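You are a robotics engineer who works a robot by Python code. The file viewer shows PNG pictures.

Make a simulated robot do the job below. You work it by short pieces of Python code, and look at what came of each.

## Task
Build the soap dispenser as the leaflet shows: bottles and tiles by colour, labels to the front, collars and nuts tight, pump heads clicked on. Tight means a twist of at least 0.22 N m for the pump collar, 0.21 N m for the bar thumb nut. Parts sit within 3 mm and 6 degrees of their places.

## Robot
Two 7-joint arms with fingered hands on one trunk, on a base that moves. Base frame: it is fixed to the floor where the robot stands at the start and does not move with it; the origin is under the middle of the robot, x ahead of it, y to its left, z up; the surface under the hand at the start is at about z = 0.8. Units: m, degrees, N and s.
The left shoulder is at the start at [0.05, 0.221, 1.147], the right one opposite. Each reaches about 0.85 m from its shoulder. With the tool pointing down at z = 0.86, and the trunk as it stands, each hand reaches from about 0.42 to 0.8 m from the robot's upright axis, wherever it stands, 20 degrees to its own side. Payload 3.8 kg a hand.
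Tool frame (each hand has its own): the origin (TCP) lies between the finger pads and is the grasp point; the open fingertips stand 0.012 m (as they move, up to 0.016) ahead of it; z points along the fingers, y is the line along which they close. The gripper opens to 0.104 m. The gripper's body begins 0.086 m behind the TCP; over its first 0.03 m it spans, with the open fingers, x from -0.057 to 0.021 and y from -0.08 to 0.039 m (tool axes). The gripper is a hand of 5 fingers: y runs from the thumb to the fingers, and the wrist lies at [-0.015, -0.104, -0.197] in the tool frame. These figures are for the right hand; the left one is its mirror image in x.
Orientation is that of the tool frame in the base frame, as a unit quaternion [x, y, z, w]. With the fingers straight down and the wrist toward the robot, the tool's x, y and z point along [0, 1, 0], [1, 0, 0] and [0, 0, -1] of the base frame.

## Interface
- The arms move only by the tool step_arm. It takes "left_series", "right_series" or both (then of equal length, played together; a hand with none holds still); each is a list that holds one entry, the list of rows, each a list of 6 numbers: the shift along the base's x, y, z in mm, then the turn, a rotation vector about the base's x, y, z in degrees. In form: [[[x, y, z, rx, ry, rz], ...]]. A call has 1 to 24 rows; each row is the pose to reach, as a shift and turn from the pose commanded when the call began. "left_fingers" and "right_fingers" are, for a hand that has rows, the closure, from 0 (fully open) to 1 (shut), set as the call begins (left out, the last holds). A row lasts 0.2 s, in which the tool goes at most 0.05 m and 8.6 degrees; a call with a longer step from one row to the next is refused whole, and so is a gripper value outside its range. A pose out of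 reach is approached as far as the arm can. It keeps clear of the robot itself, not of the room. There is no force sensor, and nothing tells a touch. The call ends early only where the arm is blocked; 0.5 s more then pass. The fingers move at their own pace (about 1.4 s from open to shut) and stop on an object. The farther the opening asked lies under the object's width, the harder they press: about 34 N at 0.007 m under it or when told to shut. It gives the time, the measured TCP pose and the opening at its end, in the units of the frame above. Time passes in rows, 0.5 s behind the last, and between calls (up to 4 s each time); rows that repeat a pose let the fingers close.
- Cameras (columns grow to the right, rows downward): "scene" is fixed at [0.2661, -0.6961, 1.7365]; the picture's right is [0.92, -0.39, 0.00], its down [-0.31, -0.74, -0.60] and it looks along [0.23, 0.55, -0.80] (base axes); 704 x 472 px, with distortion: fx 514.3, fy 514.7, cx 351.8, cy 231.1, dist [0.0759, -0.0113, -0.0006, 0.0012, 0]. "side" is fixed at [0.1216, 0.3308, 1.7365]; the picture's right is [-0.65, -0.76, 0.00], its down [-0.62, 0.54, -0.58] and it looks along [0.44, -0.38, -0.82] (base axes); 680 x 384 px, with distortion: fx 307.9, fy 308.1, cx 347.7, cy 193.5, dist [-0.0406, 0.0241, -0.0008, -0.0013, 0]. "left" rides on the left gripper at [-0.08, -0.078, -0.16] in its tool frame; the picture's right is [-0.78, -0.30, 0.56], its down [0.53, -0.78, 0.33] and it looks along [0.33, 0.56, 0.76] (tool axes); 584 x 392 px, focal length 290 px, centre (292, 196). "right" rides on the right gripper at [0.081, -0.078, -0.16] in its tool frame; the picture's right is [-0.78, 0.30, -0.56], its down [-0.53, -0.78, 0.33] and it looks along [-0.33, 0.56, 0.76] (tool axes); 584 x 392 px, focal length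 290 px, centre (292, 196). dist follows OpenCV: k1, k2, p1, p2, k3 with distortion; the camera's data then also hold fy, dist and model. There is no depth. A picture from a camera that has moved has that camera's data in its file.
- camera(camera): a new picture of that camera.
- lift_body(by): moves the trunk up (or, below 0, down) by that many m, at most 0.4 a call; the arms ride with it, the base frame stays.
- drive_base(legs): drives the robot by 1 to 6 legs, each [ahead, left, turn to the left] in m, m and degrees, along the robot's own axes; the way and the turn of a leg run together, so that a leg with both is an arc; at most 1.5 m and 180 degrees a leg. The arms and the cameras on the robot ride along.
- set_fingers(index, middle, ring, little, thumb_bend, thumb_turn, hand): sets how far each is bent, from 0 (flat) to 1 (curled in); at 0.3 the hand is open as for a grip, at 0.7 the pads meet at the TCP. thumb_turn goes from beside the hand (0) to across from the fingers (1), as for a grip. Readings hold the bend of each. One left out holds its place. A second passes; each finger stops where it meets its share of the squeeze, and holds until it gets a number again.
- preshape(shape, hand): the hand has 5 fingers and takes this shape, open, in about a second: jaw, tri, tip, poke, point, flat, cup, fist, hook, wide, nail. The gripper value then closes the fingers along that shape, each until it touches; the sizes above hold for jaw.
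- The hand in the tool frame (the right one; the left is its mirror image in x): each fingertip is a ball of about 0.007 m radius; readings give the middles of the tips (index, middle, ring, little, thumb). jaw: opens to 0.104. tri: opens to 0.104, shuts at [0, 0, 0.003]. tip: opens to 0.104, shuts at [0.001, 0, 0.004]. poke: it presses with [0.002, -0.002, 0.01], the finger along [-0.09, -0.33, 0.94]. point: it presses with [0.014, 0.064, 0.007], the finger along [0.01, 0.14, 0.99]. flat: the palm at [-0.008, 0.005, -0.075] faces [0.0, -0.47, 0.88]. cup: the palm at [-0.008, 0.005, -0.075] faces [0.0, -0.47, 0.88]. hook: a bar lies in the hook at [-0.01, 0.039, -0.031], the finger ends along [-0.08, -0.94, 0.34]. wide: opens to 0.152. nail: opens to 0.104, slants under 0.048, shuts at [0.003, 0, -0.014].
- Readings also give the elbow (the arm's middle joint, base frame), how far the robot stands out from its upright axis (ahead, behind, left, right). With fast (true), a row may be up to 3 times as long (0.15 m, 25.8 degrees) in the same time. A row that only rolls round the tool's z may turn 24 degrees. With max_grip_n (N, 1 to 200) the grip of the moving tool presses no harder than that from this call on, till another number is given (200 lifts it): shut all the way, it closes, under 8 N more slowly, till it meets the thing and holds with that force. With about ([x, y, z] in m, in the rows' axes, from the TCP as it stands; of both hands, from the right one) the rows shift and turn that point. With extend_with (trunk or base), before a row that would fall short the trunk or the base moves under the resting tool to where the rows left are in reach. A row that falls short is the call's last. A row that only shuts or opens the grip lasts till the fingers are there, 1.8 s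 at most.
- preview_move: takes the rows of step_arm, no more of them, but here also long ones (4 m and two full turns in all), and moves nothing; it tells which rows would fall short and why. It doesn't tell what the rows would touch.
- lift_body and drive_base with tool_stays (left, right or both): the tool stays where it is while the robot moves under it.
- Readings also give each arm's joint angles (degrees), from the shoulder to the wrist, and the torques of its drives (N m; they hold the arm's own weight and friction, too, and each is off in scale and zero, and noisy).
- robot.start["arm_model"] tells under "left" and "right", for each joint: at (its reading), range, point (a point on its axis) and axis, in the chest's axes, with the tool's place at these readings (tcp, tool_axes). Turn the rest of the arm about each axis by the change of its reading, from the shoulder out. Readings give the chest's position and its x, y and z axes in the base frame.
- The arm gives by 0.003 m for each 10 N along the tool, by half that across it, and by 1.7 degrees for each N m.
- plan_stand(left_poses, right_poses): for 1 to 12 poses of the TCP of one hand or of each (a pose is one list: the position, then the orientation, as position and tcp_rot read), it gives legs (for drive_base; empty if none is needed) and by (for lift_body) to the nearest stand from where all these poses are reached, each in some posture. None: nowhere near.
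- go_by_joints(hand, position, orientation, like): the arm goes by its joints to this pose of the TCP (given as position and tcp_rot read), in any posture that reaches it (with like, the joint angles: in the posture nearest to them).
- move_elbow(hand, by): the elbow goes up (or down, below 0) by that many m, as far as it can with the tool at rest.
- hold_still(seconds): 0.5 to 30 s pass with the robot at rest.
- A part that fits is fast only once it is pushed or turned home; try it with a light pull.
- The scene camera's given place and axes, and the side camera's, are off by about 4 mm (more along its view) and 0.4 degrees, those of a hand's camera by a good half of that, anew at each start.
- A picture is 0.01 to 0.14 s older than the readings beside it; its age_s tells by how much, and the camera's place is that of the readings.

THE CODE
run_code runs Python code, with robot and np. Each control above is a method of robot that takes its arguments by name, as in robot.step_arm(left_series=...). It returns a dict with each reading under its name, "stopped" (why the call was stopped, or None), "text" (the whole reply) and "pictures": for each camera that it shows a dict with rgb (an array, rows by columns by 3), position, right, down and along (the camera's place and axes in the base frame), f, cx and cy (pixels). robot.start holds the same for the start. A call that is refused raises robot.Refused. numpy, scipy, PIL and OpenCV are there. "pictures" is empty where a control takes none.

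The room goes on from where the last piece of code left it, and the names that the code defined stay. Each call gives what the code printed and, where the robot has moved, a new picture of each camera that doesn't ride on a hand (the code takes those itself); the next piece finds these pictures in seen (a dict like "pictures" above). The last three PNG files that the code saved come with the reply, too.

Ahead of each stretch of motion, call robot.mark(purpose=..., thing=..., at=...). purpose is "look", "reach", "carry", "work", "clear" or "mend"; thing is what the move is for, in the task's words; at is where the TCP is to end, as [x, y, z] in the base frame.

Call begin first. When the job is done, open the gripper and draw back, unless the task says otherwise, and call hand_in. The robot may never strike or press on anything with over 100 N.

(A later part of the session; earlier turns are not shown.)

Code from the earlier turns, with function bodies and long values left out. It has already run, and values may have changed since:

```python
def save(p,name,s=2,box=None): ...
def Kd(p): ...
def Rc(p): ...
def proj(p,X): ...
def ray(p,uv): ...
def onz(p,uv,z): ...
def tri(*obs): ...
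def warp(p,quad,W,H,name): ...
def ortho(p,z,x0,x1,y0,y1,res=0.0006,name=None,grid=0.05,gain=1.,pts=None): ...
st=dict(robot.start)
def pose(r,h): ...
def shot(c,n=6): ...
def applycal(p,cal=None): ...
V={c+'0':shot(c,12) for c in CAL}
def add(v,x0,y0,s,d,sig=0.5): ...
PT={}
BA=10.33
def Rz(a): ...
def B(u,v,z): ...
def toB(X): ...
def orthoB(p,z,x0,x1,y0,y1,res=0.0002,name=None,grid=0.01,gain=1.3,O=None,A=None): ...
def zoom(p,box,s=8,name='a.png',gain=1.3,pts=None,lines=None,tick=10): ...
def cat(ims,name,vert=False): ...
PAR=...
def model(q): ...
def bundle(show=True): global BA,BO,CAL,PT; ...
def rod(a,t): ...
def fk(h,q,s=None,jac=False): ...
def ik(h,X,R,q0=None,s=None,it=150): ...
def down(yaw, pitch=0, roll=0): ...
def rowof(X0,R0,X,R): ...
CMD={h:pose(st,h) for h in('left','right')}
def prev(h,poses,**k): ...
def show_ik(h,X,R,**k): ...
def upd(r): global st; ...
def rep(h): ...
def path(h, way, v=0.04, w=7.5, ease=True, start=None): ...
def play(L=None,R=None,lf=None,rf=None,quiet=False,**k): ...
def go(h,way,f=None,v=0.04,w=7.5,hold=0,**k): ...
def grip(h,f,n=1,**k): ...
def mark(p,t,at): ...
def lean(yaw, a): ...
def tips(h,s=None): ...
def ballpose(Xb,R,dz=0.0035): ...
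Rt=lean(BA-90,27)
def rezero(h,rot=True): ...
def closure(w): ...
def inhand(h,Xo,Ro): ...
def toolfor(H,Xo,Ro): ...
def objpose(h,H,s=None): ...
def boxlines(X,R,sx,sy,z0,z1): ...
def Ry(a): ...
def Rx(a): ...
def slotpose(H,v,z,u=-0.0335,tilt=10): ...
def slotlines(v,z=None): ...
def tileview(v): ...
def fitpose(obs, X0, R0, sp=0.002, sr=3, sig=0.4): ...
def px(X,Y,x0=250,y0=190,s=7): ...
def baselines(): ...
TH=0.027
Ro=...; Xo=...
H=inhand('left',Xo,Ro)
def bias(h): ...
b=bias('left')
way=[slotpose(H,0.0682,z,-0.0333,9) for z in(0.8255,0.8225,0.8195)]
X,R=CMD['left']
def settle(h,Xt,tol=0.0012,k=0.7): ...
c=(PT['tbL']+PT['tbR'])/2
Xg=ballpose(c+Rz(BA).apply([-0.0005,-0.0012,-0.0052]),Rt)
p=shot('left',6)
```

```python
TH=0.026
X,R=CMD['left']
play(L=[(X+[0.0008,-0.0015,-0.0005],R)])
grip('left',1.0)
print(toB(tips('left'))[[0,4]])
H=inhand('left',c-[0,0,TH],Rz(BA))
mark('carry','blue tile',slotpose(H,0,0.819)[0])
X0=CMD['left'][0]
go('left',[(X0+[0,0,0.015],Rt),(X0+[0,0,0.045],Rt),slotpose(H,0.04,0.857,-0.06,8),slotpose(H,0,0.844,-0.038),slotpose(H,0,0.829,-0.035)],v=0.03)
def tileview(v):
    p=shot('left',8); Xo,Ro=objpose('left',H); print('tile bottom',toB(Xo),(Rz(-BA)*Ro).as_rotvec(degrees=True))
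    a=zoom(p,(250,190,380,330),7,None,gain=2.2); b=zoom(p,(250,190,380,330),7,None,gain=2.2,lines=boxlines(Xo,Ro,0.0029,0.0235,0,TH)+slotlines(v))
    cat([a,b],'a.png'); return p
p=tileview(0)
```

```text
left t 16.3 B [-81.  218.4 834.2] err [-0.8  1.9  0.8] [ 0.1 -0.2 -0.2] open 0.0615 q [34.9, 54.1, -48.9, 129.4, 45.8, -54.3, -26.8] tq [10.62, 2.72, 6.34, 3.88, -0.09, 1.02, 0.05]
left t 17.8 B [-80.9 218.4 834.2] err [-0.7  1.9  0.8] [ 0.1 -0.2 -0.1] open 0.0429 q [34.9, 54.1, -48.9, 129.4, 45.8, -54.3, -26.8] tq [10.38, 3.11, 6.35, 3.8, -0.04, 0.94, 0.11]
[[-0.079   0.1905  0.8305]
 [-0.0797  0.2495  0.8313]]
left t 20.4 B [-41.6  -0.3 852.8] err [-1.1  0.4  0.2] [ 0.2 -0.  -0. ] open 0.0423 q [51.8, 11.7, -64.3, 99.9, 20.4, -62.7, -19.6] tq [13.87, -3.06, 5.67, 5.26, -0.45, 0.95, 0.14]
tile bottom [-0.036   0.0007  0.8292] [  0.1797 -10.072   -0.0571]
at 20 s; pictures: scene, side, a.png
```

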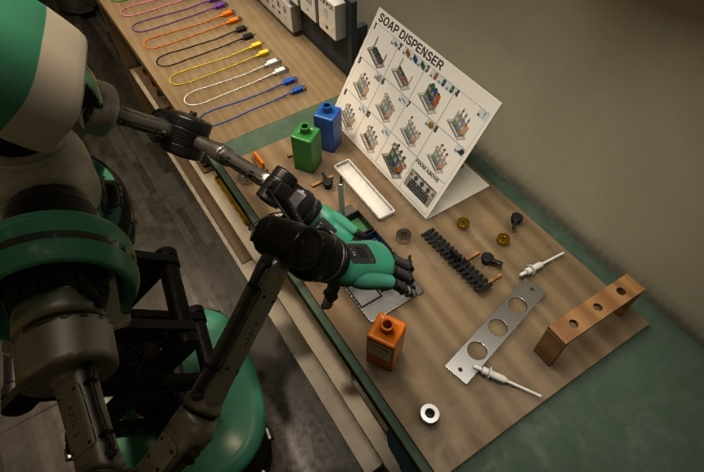

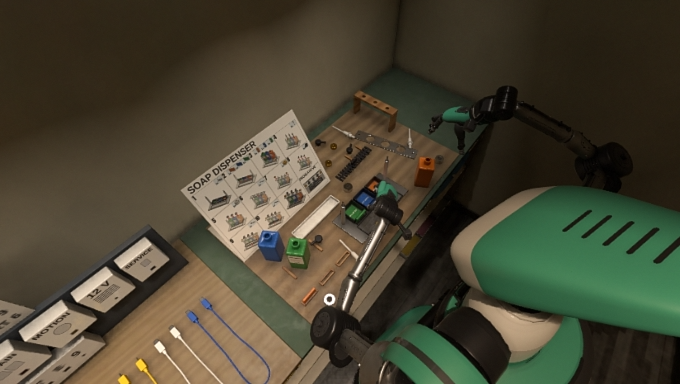

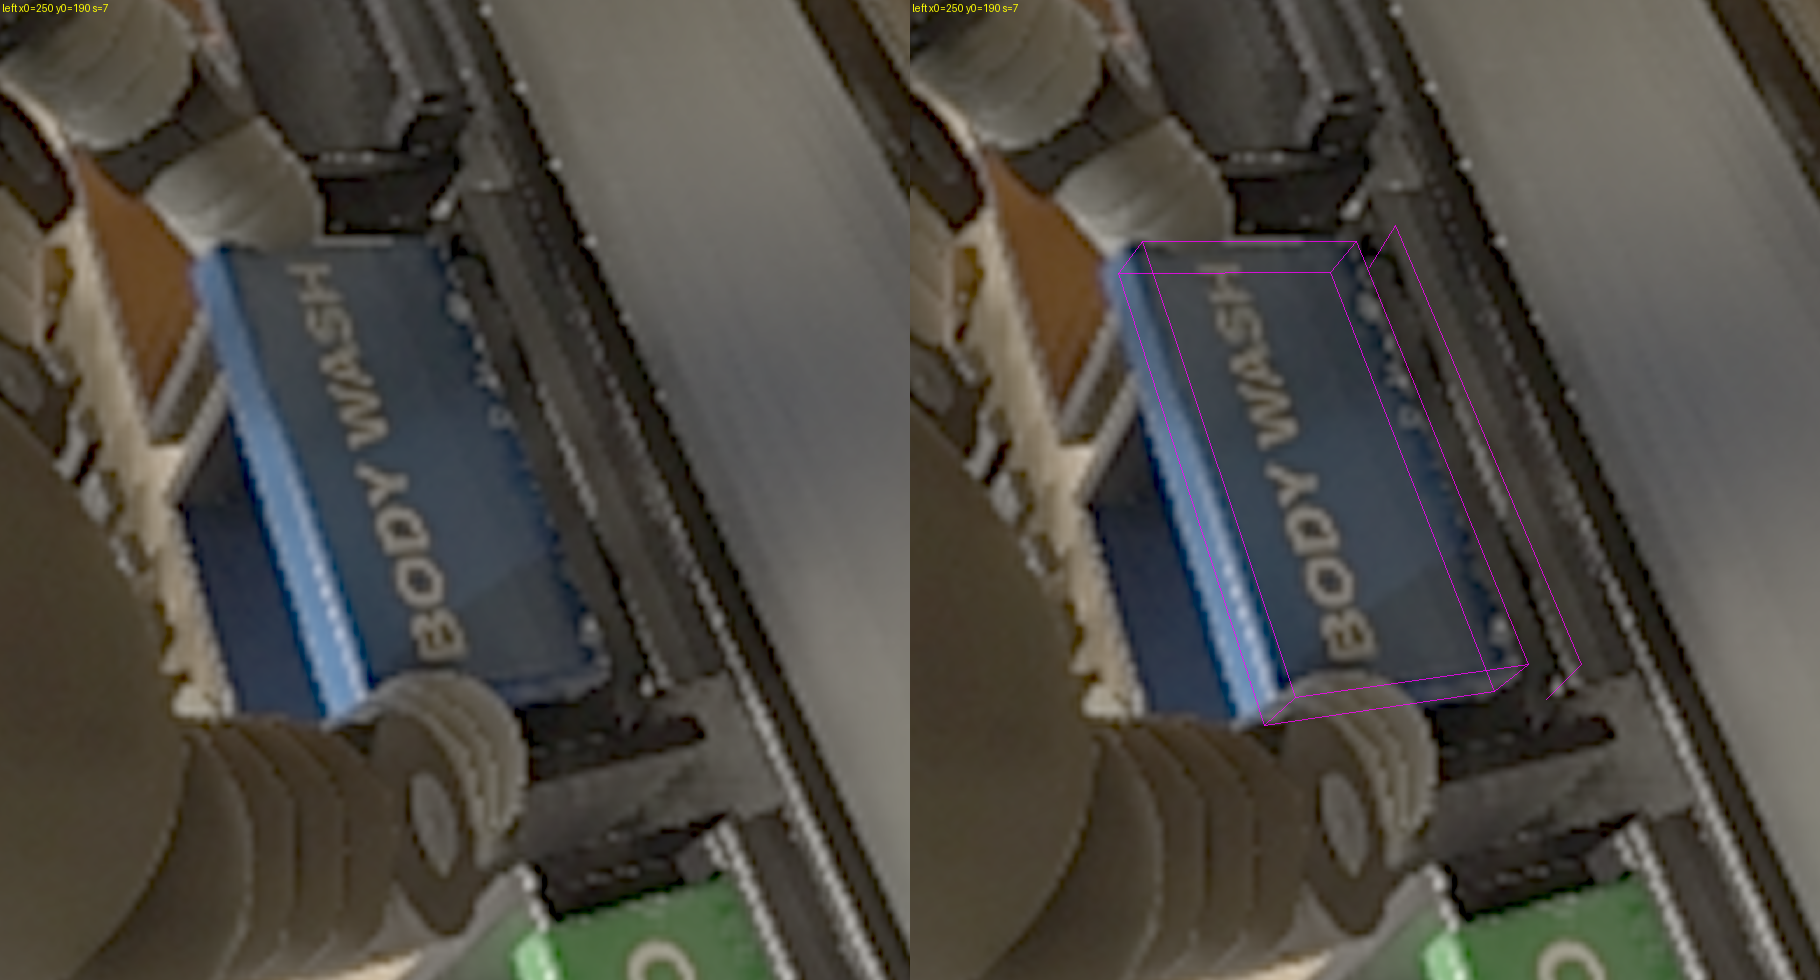

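```python
b=bias('left')
way=[slotpose(H,0.0003,z,-0.0335,9) for z in(0.8265,0.823,0.8195)]
play(L=[(X+b*0.5,R) for X,R in way])
p=tileview(0); print(toB(tips('left'))[[0,4]])
```

```text
left t 21.3 B [-40.4  -1.7 847.6] err [-2.1 -1.3  4.5] [-0.2 -0.6 -0.1] open 0.0424 q [51.3, 12.0, -64.2, 99.2, 20.9, -61.5, -19.9] tq [11.33, -1.27, 4.45, 2.88, -0.18, 0.12, 0.13]
tile bottom [-0.035  -0.001   0.8239] [-0.3601 -9.5506 -0.0806]
[[-0.0372 -0.0284  0.8452]
 [-0.0373  0.0293  0.8463]]
at 21 s; pictures: scene, side, a.png
```

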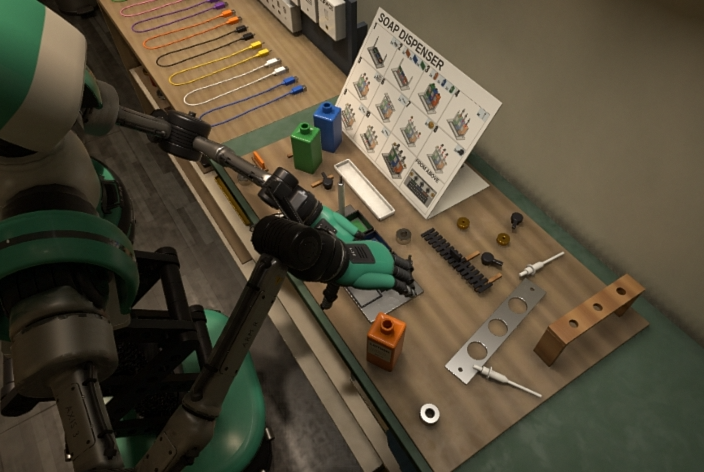

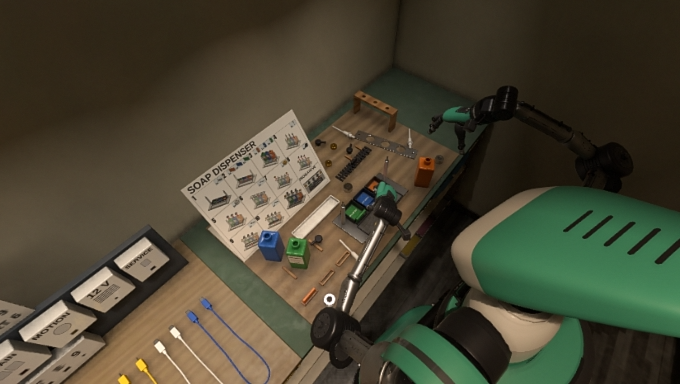

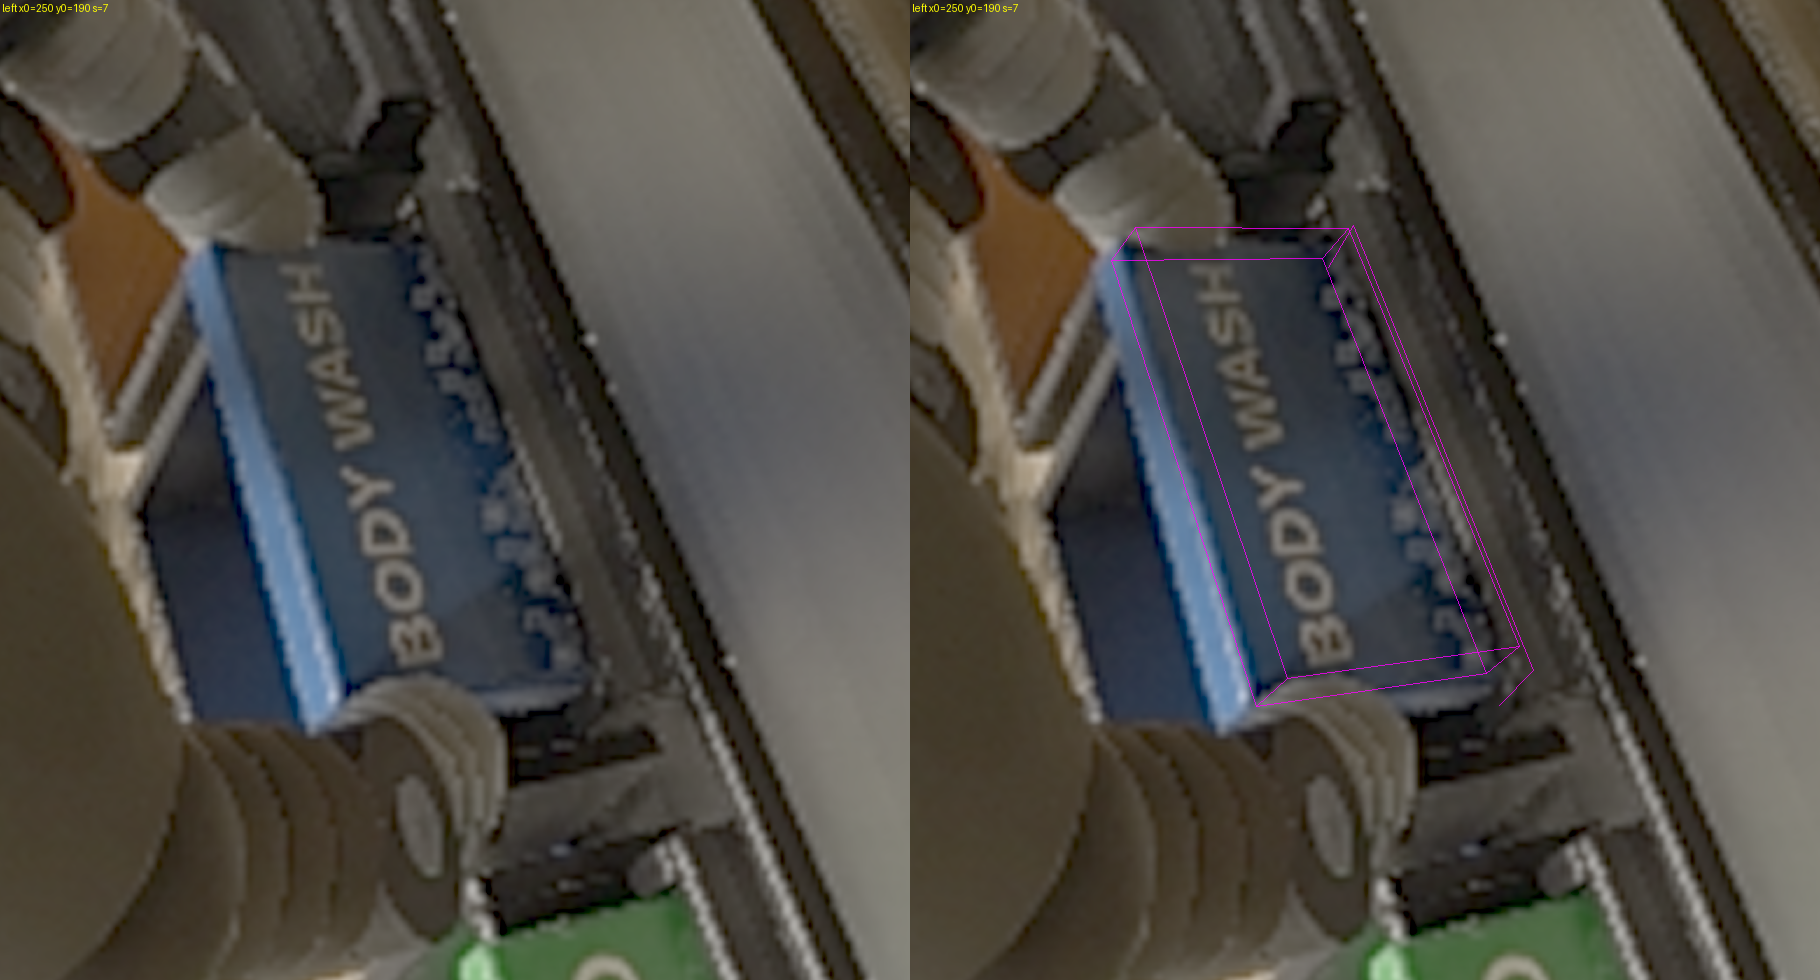

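```python
X,R=slotpose(H,0.0003,0.8238,-0.0338,8)
play(L=[(X+Rz(BA).apply([0.0005,0,0]),R)])
p=tileview(0); print(toB(tips('left'))[[0,4]])
```

```text
left t 21.8 B [-38.9  -1.3 848.2] err [-0.7 -0.9  0.6] [-0.2 -0.5 -0.2] open 0.0418 q [51.8, 11.9, -63.6, 99.0, 22.5, -62.0, -20.3] tq [13.94, -2.17, 5.76, 3.99, -0.11, 0.36, 0.04]
tile bottom [-0.034  -0.0006  0.8244] [-0.3467 -8.4609 -0.2264]
[[-0.0366 -0.0281  0.8446]
 [-0.0362  0.0299  0.846 ]]
at 22 s; pictures: scene, side, a.png
```

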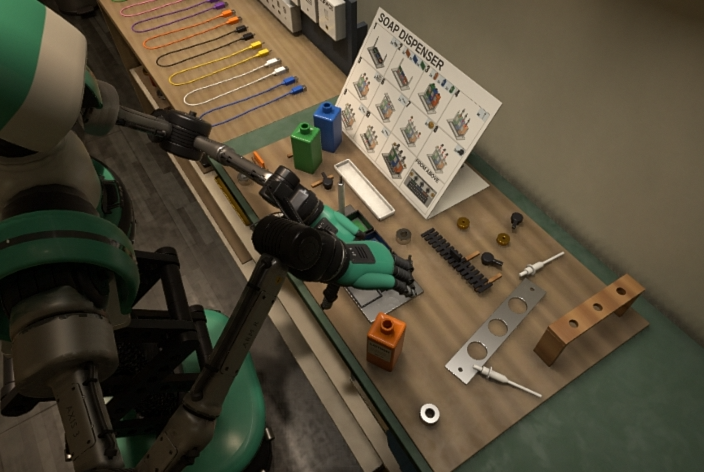

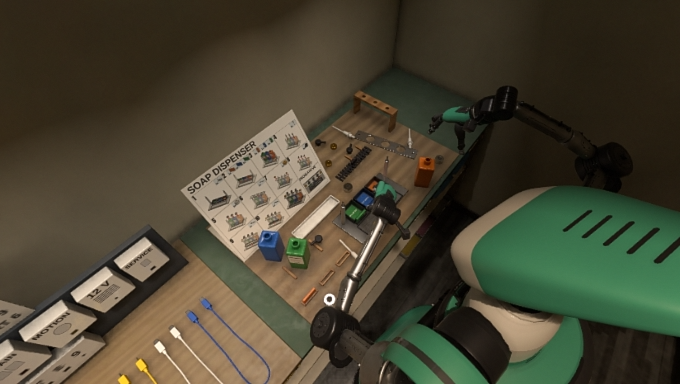

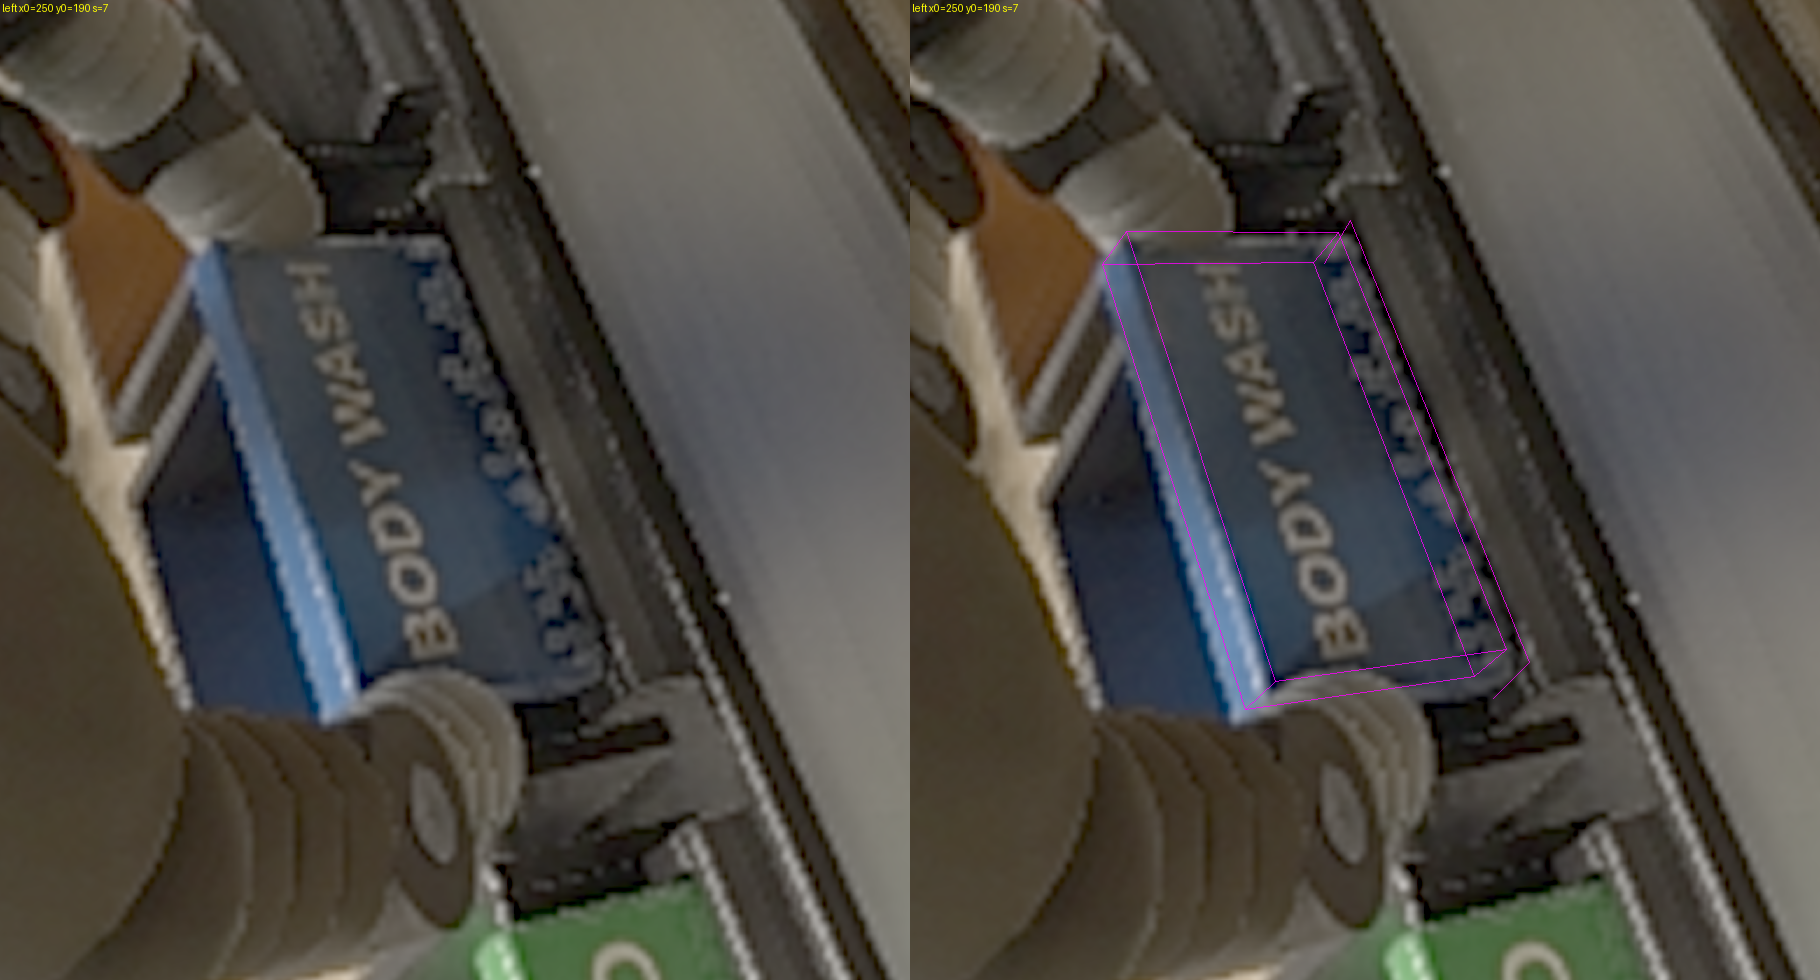

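```python
X,R=CMD['left']
mark('clear','blue tile',X+[0,0,0.03])
grip('left',0.42,n=1)
go('left',[(X+Rz(BA).apply([-0.008,0.005,0.03]),R)],v=0.02)
p=shot('left',8)
zoom(p,(250,160,420,392),6,'a.png',gain=2.2,lines=boxlines(B(-0.0337,0.0,PAR['zp']),Rz(BA),0.003,0.0235,0,TH)+boxlines(B(-0.0337,0.0678,PAR['zp']),Rz(BA),0.003,0.0235,0,TH))
```

```text
left t 23.5 B [-39.   -1.6 848.2] err [-0.7 -1.2  0.6] [ 0.1 -0.1  0.1] open 0.0611 q [51.9, 11.6, -63.6, 98.7, 22.5, -62.5, -20.2] tq [14.16, -1.87, 6.19, 4.34, -0.36, 0.4, 0.05]
left t 24.4 B [-46.    4.7 877.2] err [ 0.   0.2 -0.4] [ 0.2 -0.1  0.2] open 0.0618 q [53.3, 12.1, -62.3, 103.0, 24.0, -67.0, -19.5] tq [15.16, -3.95, 6.15, 3.82, -0.35, 0.87, 0.02]
at 24 s; pictures: scene, side, a.png
```

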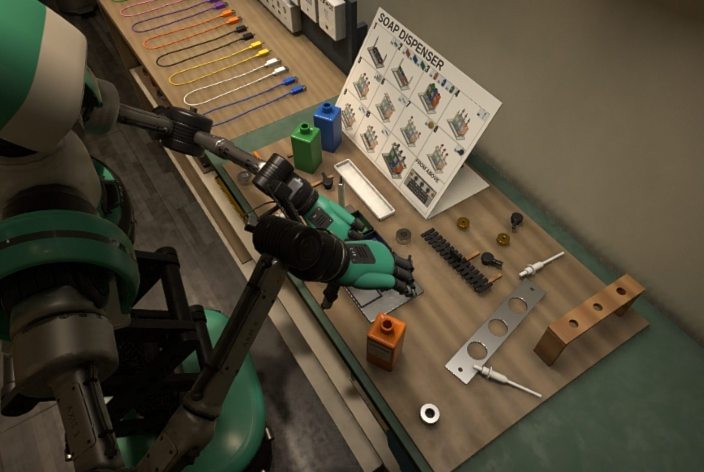

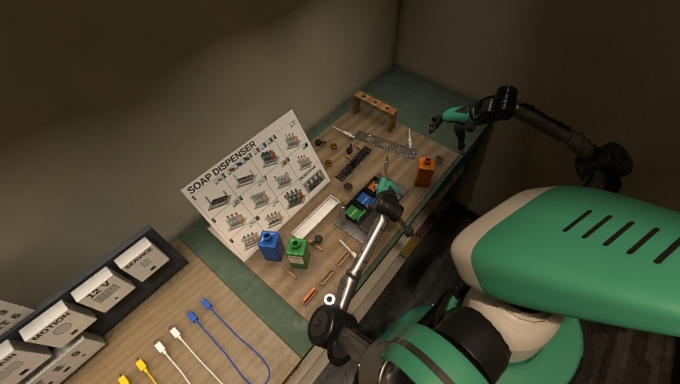

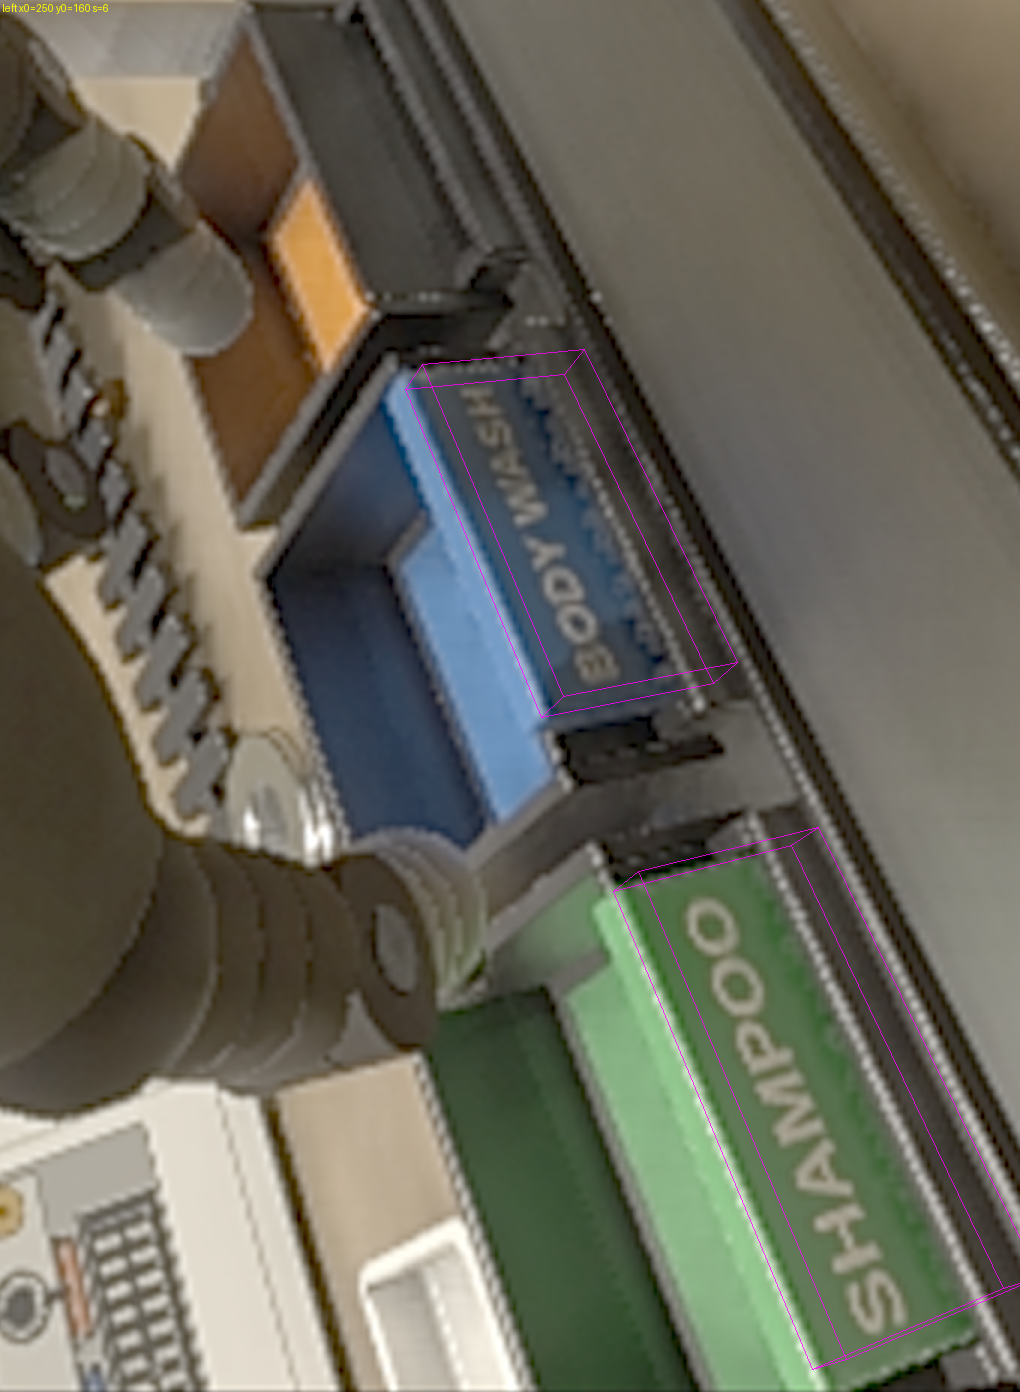

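```python
V['left4']=p
add('left4',250,160,6,dict(bFR=(260,577),bNR=(393,356),bNL=(574,782),oNL=(374,305),gNR=(597,846),oFR=(175,178)),1.0)
c=B(-0.0795,0.3752,0.836)
Xg=ballpose(c+Rz(BA).apply([0.0003,-0.0015,-0.0043]),Rt)
mark('reach','orange tile',Xg)
go('left',[(B(-0.085,0.08,0.885),Rt),(B(-0.09,0.33,0.88),Rt),(Xg+[0,0,0.03],Rt),(Xg+[0.001,-0.0008,0],Rt)],f=0.41,v=0.04,hold=1)
print(toB(tips('left'))[[0,4]],toB(c))
p=shot('left',6); zoom(p,(250,190,380,330),6,'a.png',gain=2,pts=tips('left')[[0,4]],lines=boxlines(c-[0,0,0.026],Rz(BA),0.003,0.0235,0,TH))
```

```text
left t 27.2 B [-81.8 372.8 833. ] err [-1.9 -0.3 -1.8] [ 0.2 -0.3 -0.1] open 0.0623 q [17.6, 93.3, -37.1, 132.0, 81.1, -23.2, -51.1] tq [7.88, 8.36, 6.32, 1.82, 0.1, 0.91, 0.11]
[[-0.08    0.3352  0.8294]
 [-0.0802  0.4112  0.83  ]] [-0.0795  0.3752  0.836 ]
at 27 s; pictures: scene, side, a.png
```

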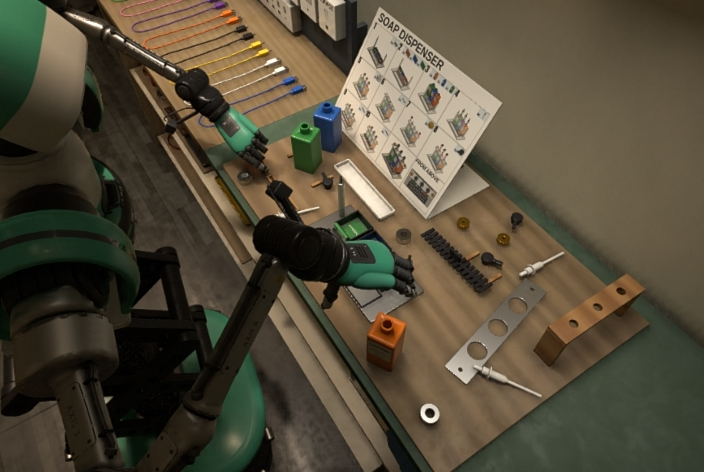

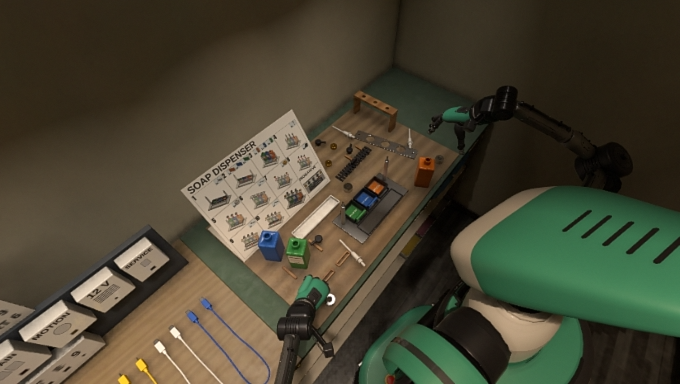

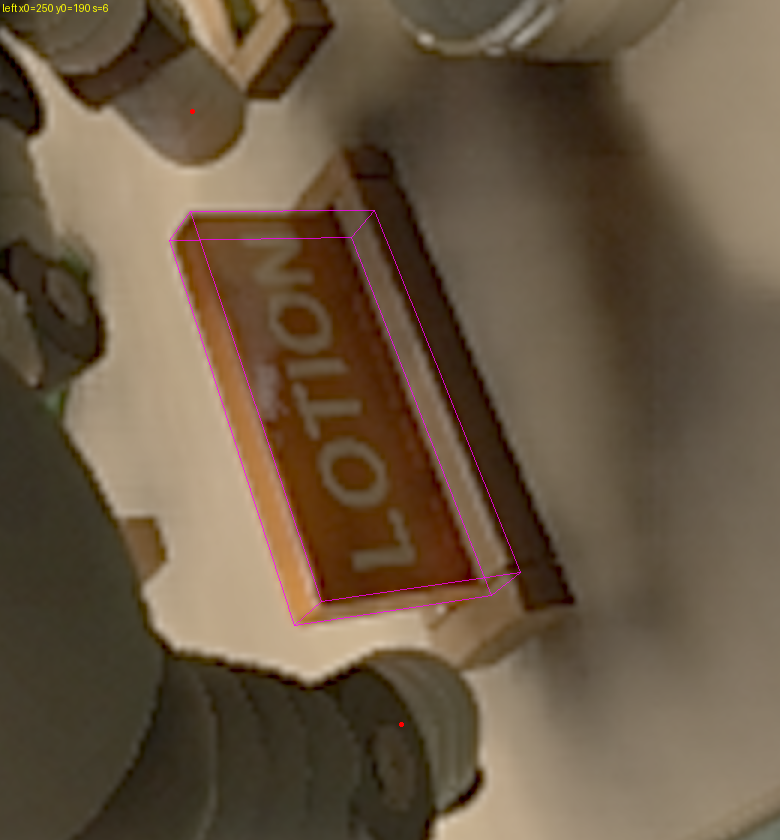

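```python
X,R=CMD['left']
play(L=[(X+[0.0002,0.001,0.0024],R)])
grip('left',1.0)
print(toB(tips('left'))[[0,4]])
H=inhand('left',c-[0,0,TH],Rz(BA))
mark('carry','orange tile',slotpose(H,-0.0676,0.822)[0])
X0=CMD['left'][0]
go('left',[(X0+[0,0,0.015],Rt),(X0+[0,0,0.045],Rt),slotpose(H,0.2,0.86,-0.08,3),slotpose(H,-0.03,0.858,-0.06,8),slotpose(H,-0.0676,0.844,-0.038),slotpose(H,-0.0676,0.83,-0.035)],v=0.035)
p=tileview(-0.0676)
```

```text
left t 27.7 B [-79.7 374.3 835.7] err [-0.3  0.6 -1.5] [ 0.2 -0.2 -0.1] open 0.0623 q [17.9, 93.4, -36.9, 131.8, 82.2, -23.4, -51.9] tq [7.93, 7.36, 6.52, 1.1, 0.16, 0.9, 0.1]
left t 29.0 B [-79.7 373.9 835.7] err [-0.2  0.2 -1.5] [ 0.2 -0.3 -0.1] open 0.0436 q [17.9, 93.4, -36.9, 131.8, 82.1, -23.4, -51.9] tq [7.34, 7.66, 6.21, 1.26, 0.22, 0.87, 0.06]
[[-0.0783  0.3468  0.8319]
 [-0.0787  0.4055  0.8328]]
left t 32.7 B [-40.2 -69.2 856.5] err [-0.5 -0.5  1.2] [ 0.3 -0.3 -0.3] open 0.0428 q [54.7, -1.4, -65.0, 85.8, 17.1, -61.6, -19.8] tq [14.6, -4.47, 5.58, 5.24, -0.29, 1.0, 0.06]
tile bottom [-0.0354 -0.0679  0.8313] [  0.2139 -10.328   -0.2831]
at 33 s; pictures: scene, side, a.png
```

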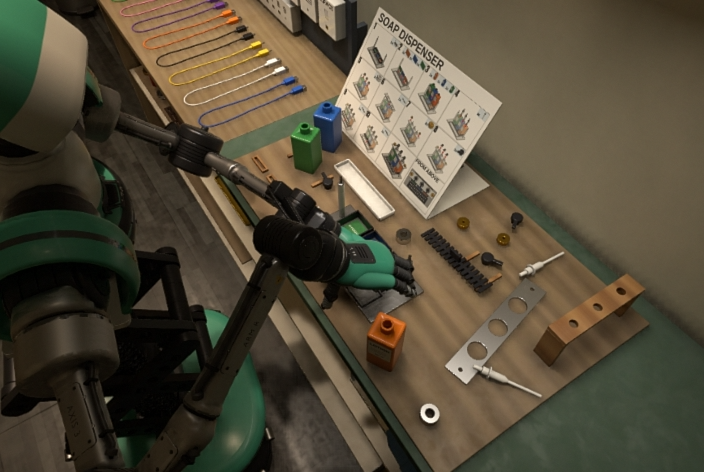

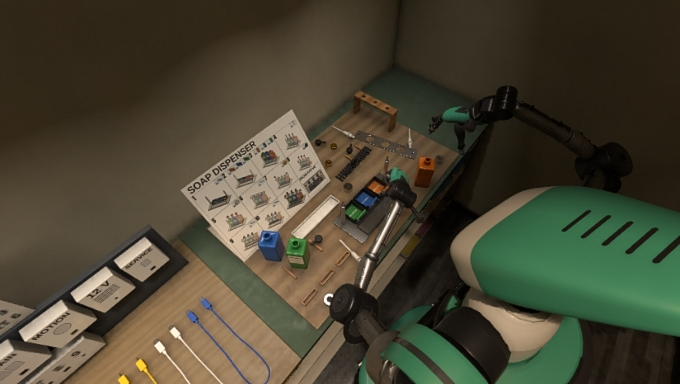

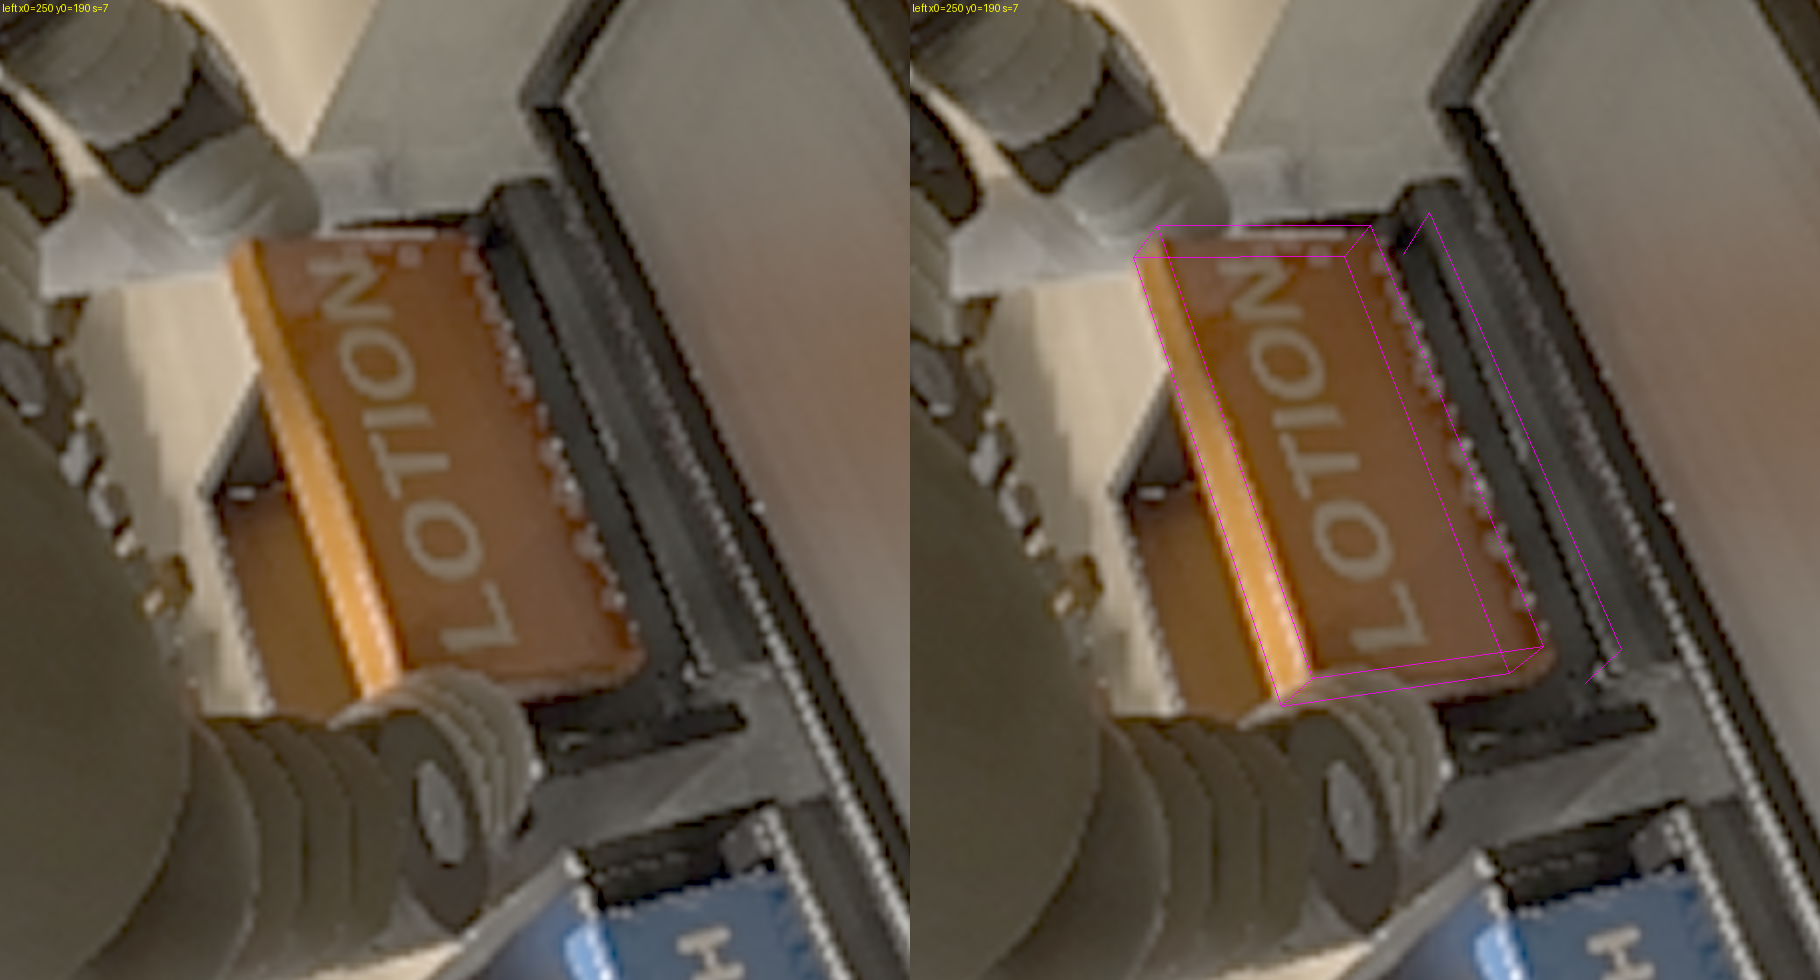

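```python
b=bias('left')
way=[slotpose(H,-0.0680,z,-0.0337,9.5) for z in(0.8275,0.8245,0.822)]
play(L=[(X+b*0.6,R) for X,R in way])
p=tileview(-0.0676); print(toB(tips('left'))[[0,4]])
```

```text
left t 33.5 B [-38.9 -69.3 846.7] err [-1.1 -0.4  0.1] [-0.1 -0.2 -0.2] open 0.0428 q [54.1, -1.2, -65.0, 85.0, 17.4, -60.4, -19.9] tq [13.84, -4.35, 5.29, 4.88, -0.35, 0.74, 0.16]
tile bottom [-0.0344 -0.0681  0.8214] [-0.1184 -9.6788 -0.1489]
[[-0.0365 -0.0966  0.843 ]
 [-0.0373 -0.0377  0.8439]]
at 34 s; pictures: scene, side, a.png
```

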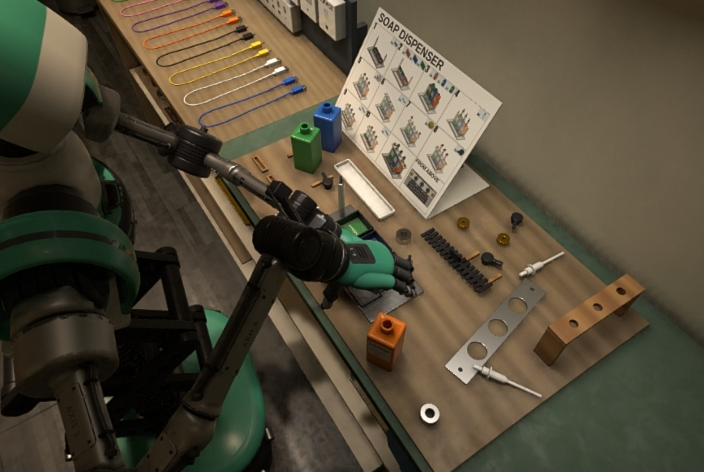

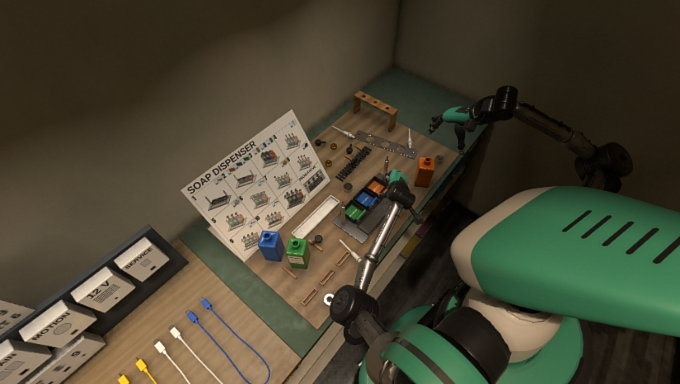

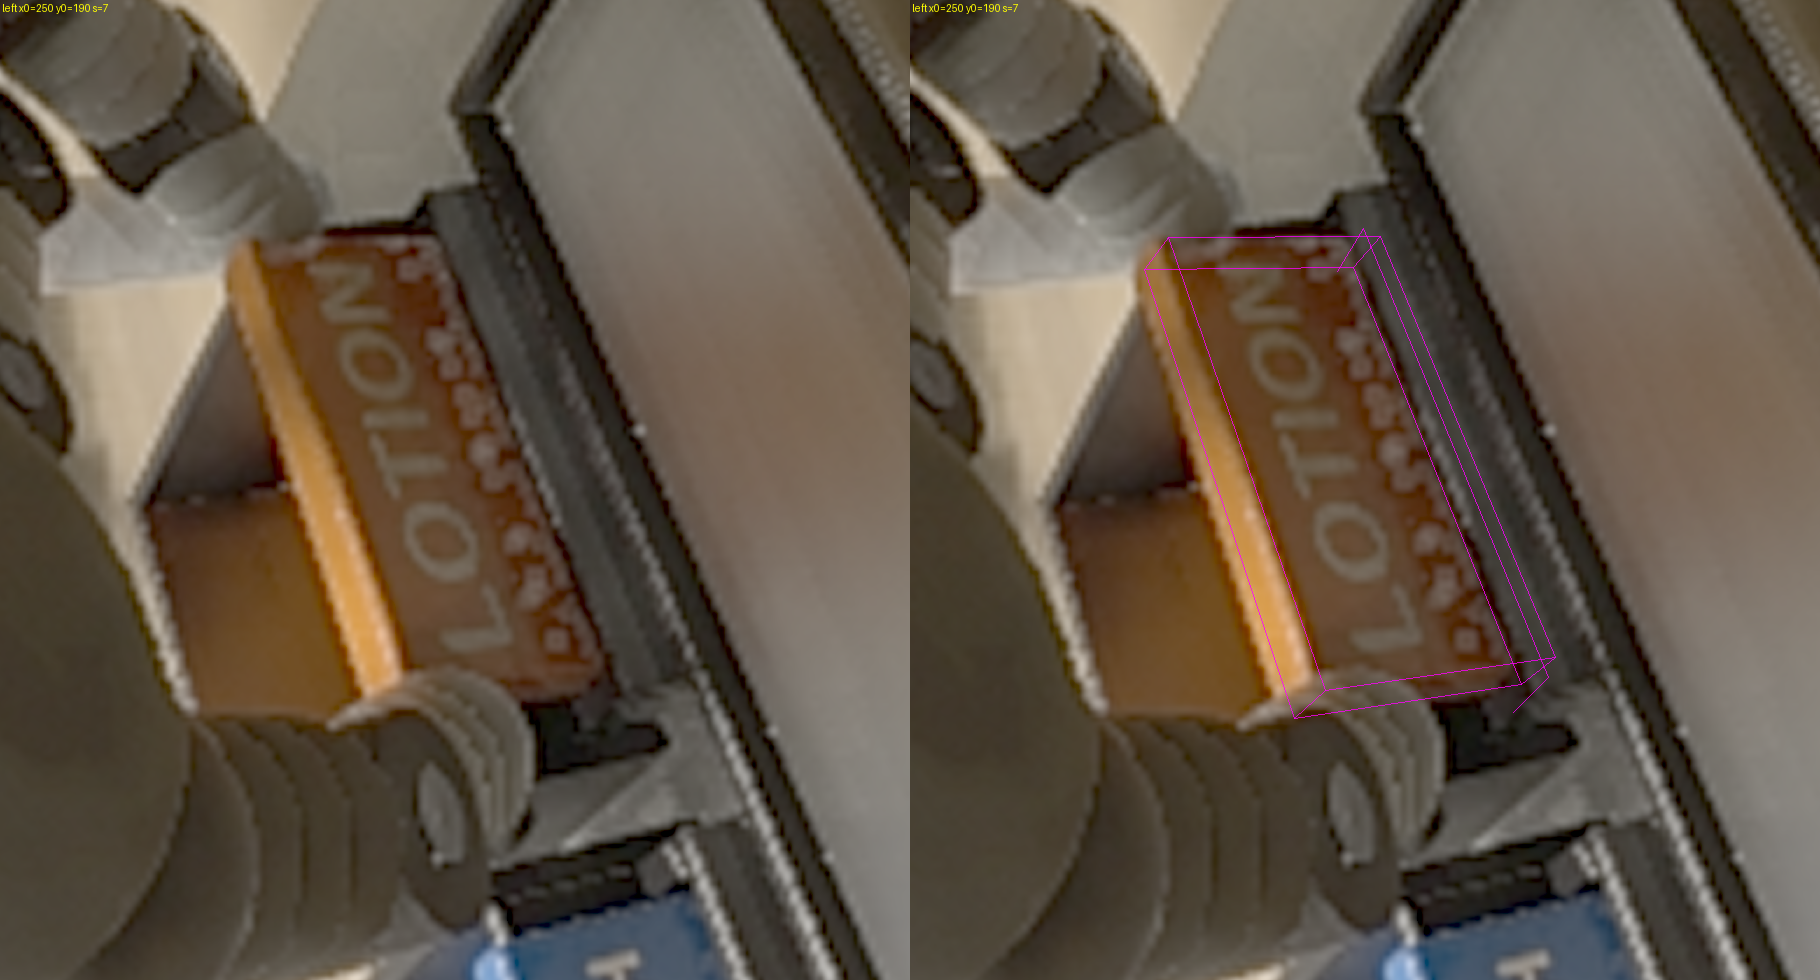

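```python
X,R=CMD['left']
mark('clear','orange tile',X+[0,0,0.05])
grip('left',0.42,n=1)
go('left',[(X+Rz(BA).apply([-0.006,0.0,0.025]),R),(X+Rz(BA).apply([-0.03,0.03,0.06]),R)],v=0.025)
p=shot('left',8); V['left5']=p
zoom(p,(150,80,450,392),4,'a.png',gain=2.2,lines=sum([boxlines(B(-0.0337,v,PAR['zp']),Rz(BA),0.003,0.0235,0,TH) for v in(-.0676,0,.0678)],[]))
V['scene2']=shot('scene',10);V['side2']=shot('side',10)
cat([zoom(V['scene2'],(280,95,350,185),12,None,gain=1.8),zoom(V['side2'],(250,220,320,280),14,None,gain=1.8)],'b.png')
```

```text
left t 35.2 B [-39.9 -68.3 847. ] err [-2.2  0.4  0.4] [-0.1 -0.2 -0.2] open 0.0584 q [54.0, -1.2, -65.1, 84.9, 17.3, -60.3, -19.9] tq [14.81, -2.69, 6.47, 3.72, -0.77, 0.12, -0.02]
left t 36.6 B [-69.1 -39.3 906.8] err [-1.2 -0.5  0.2] [-0.1 -0.2 -0.2] open 0.0626 q [54.8, 2.9, -62.5, 100.1, 19.3, -72.3, -18.4] tq [14.05, -4.66, 5.84, 4.31, -0.44, 0.84, 0.15]
at 37 s; pictures: scene, side, a.png, b.png
```

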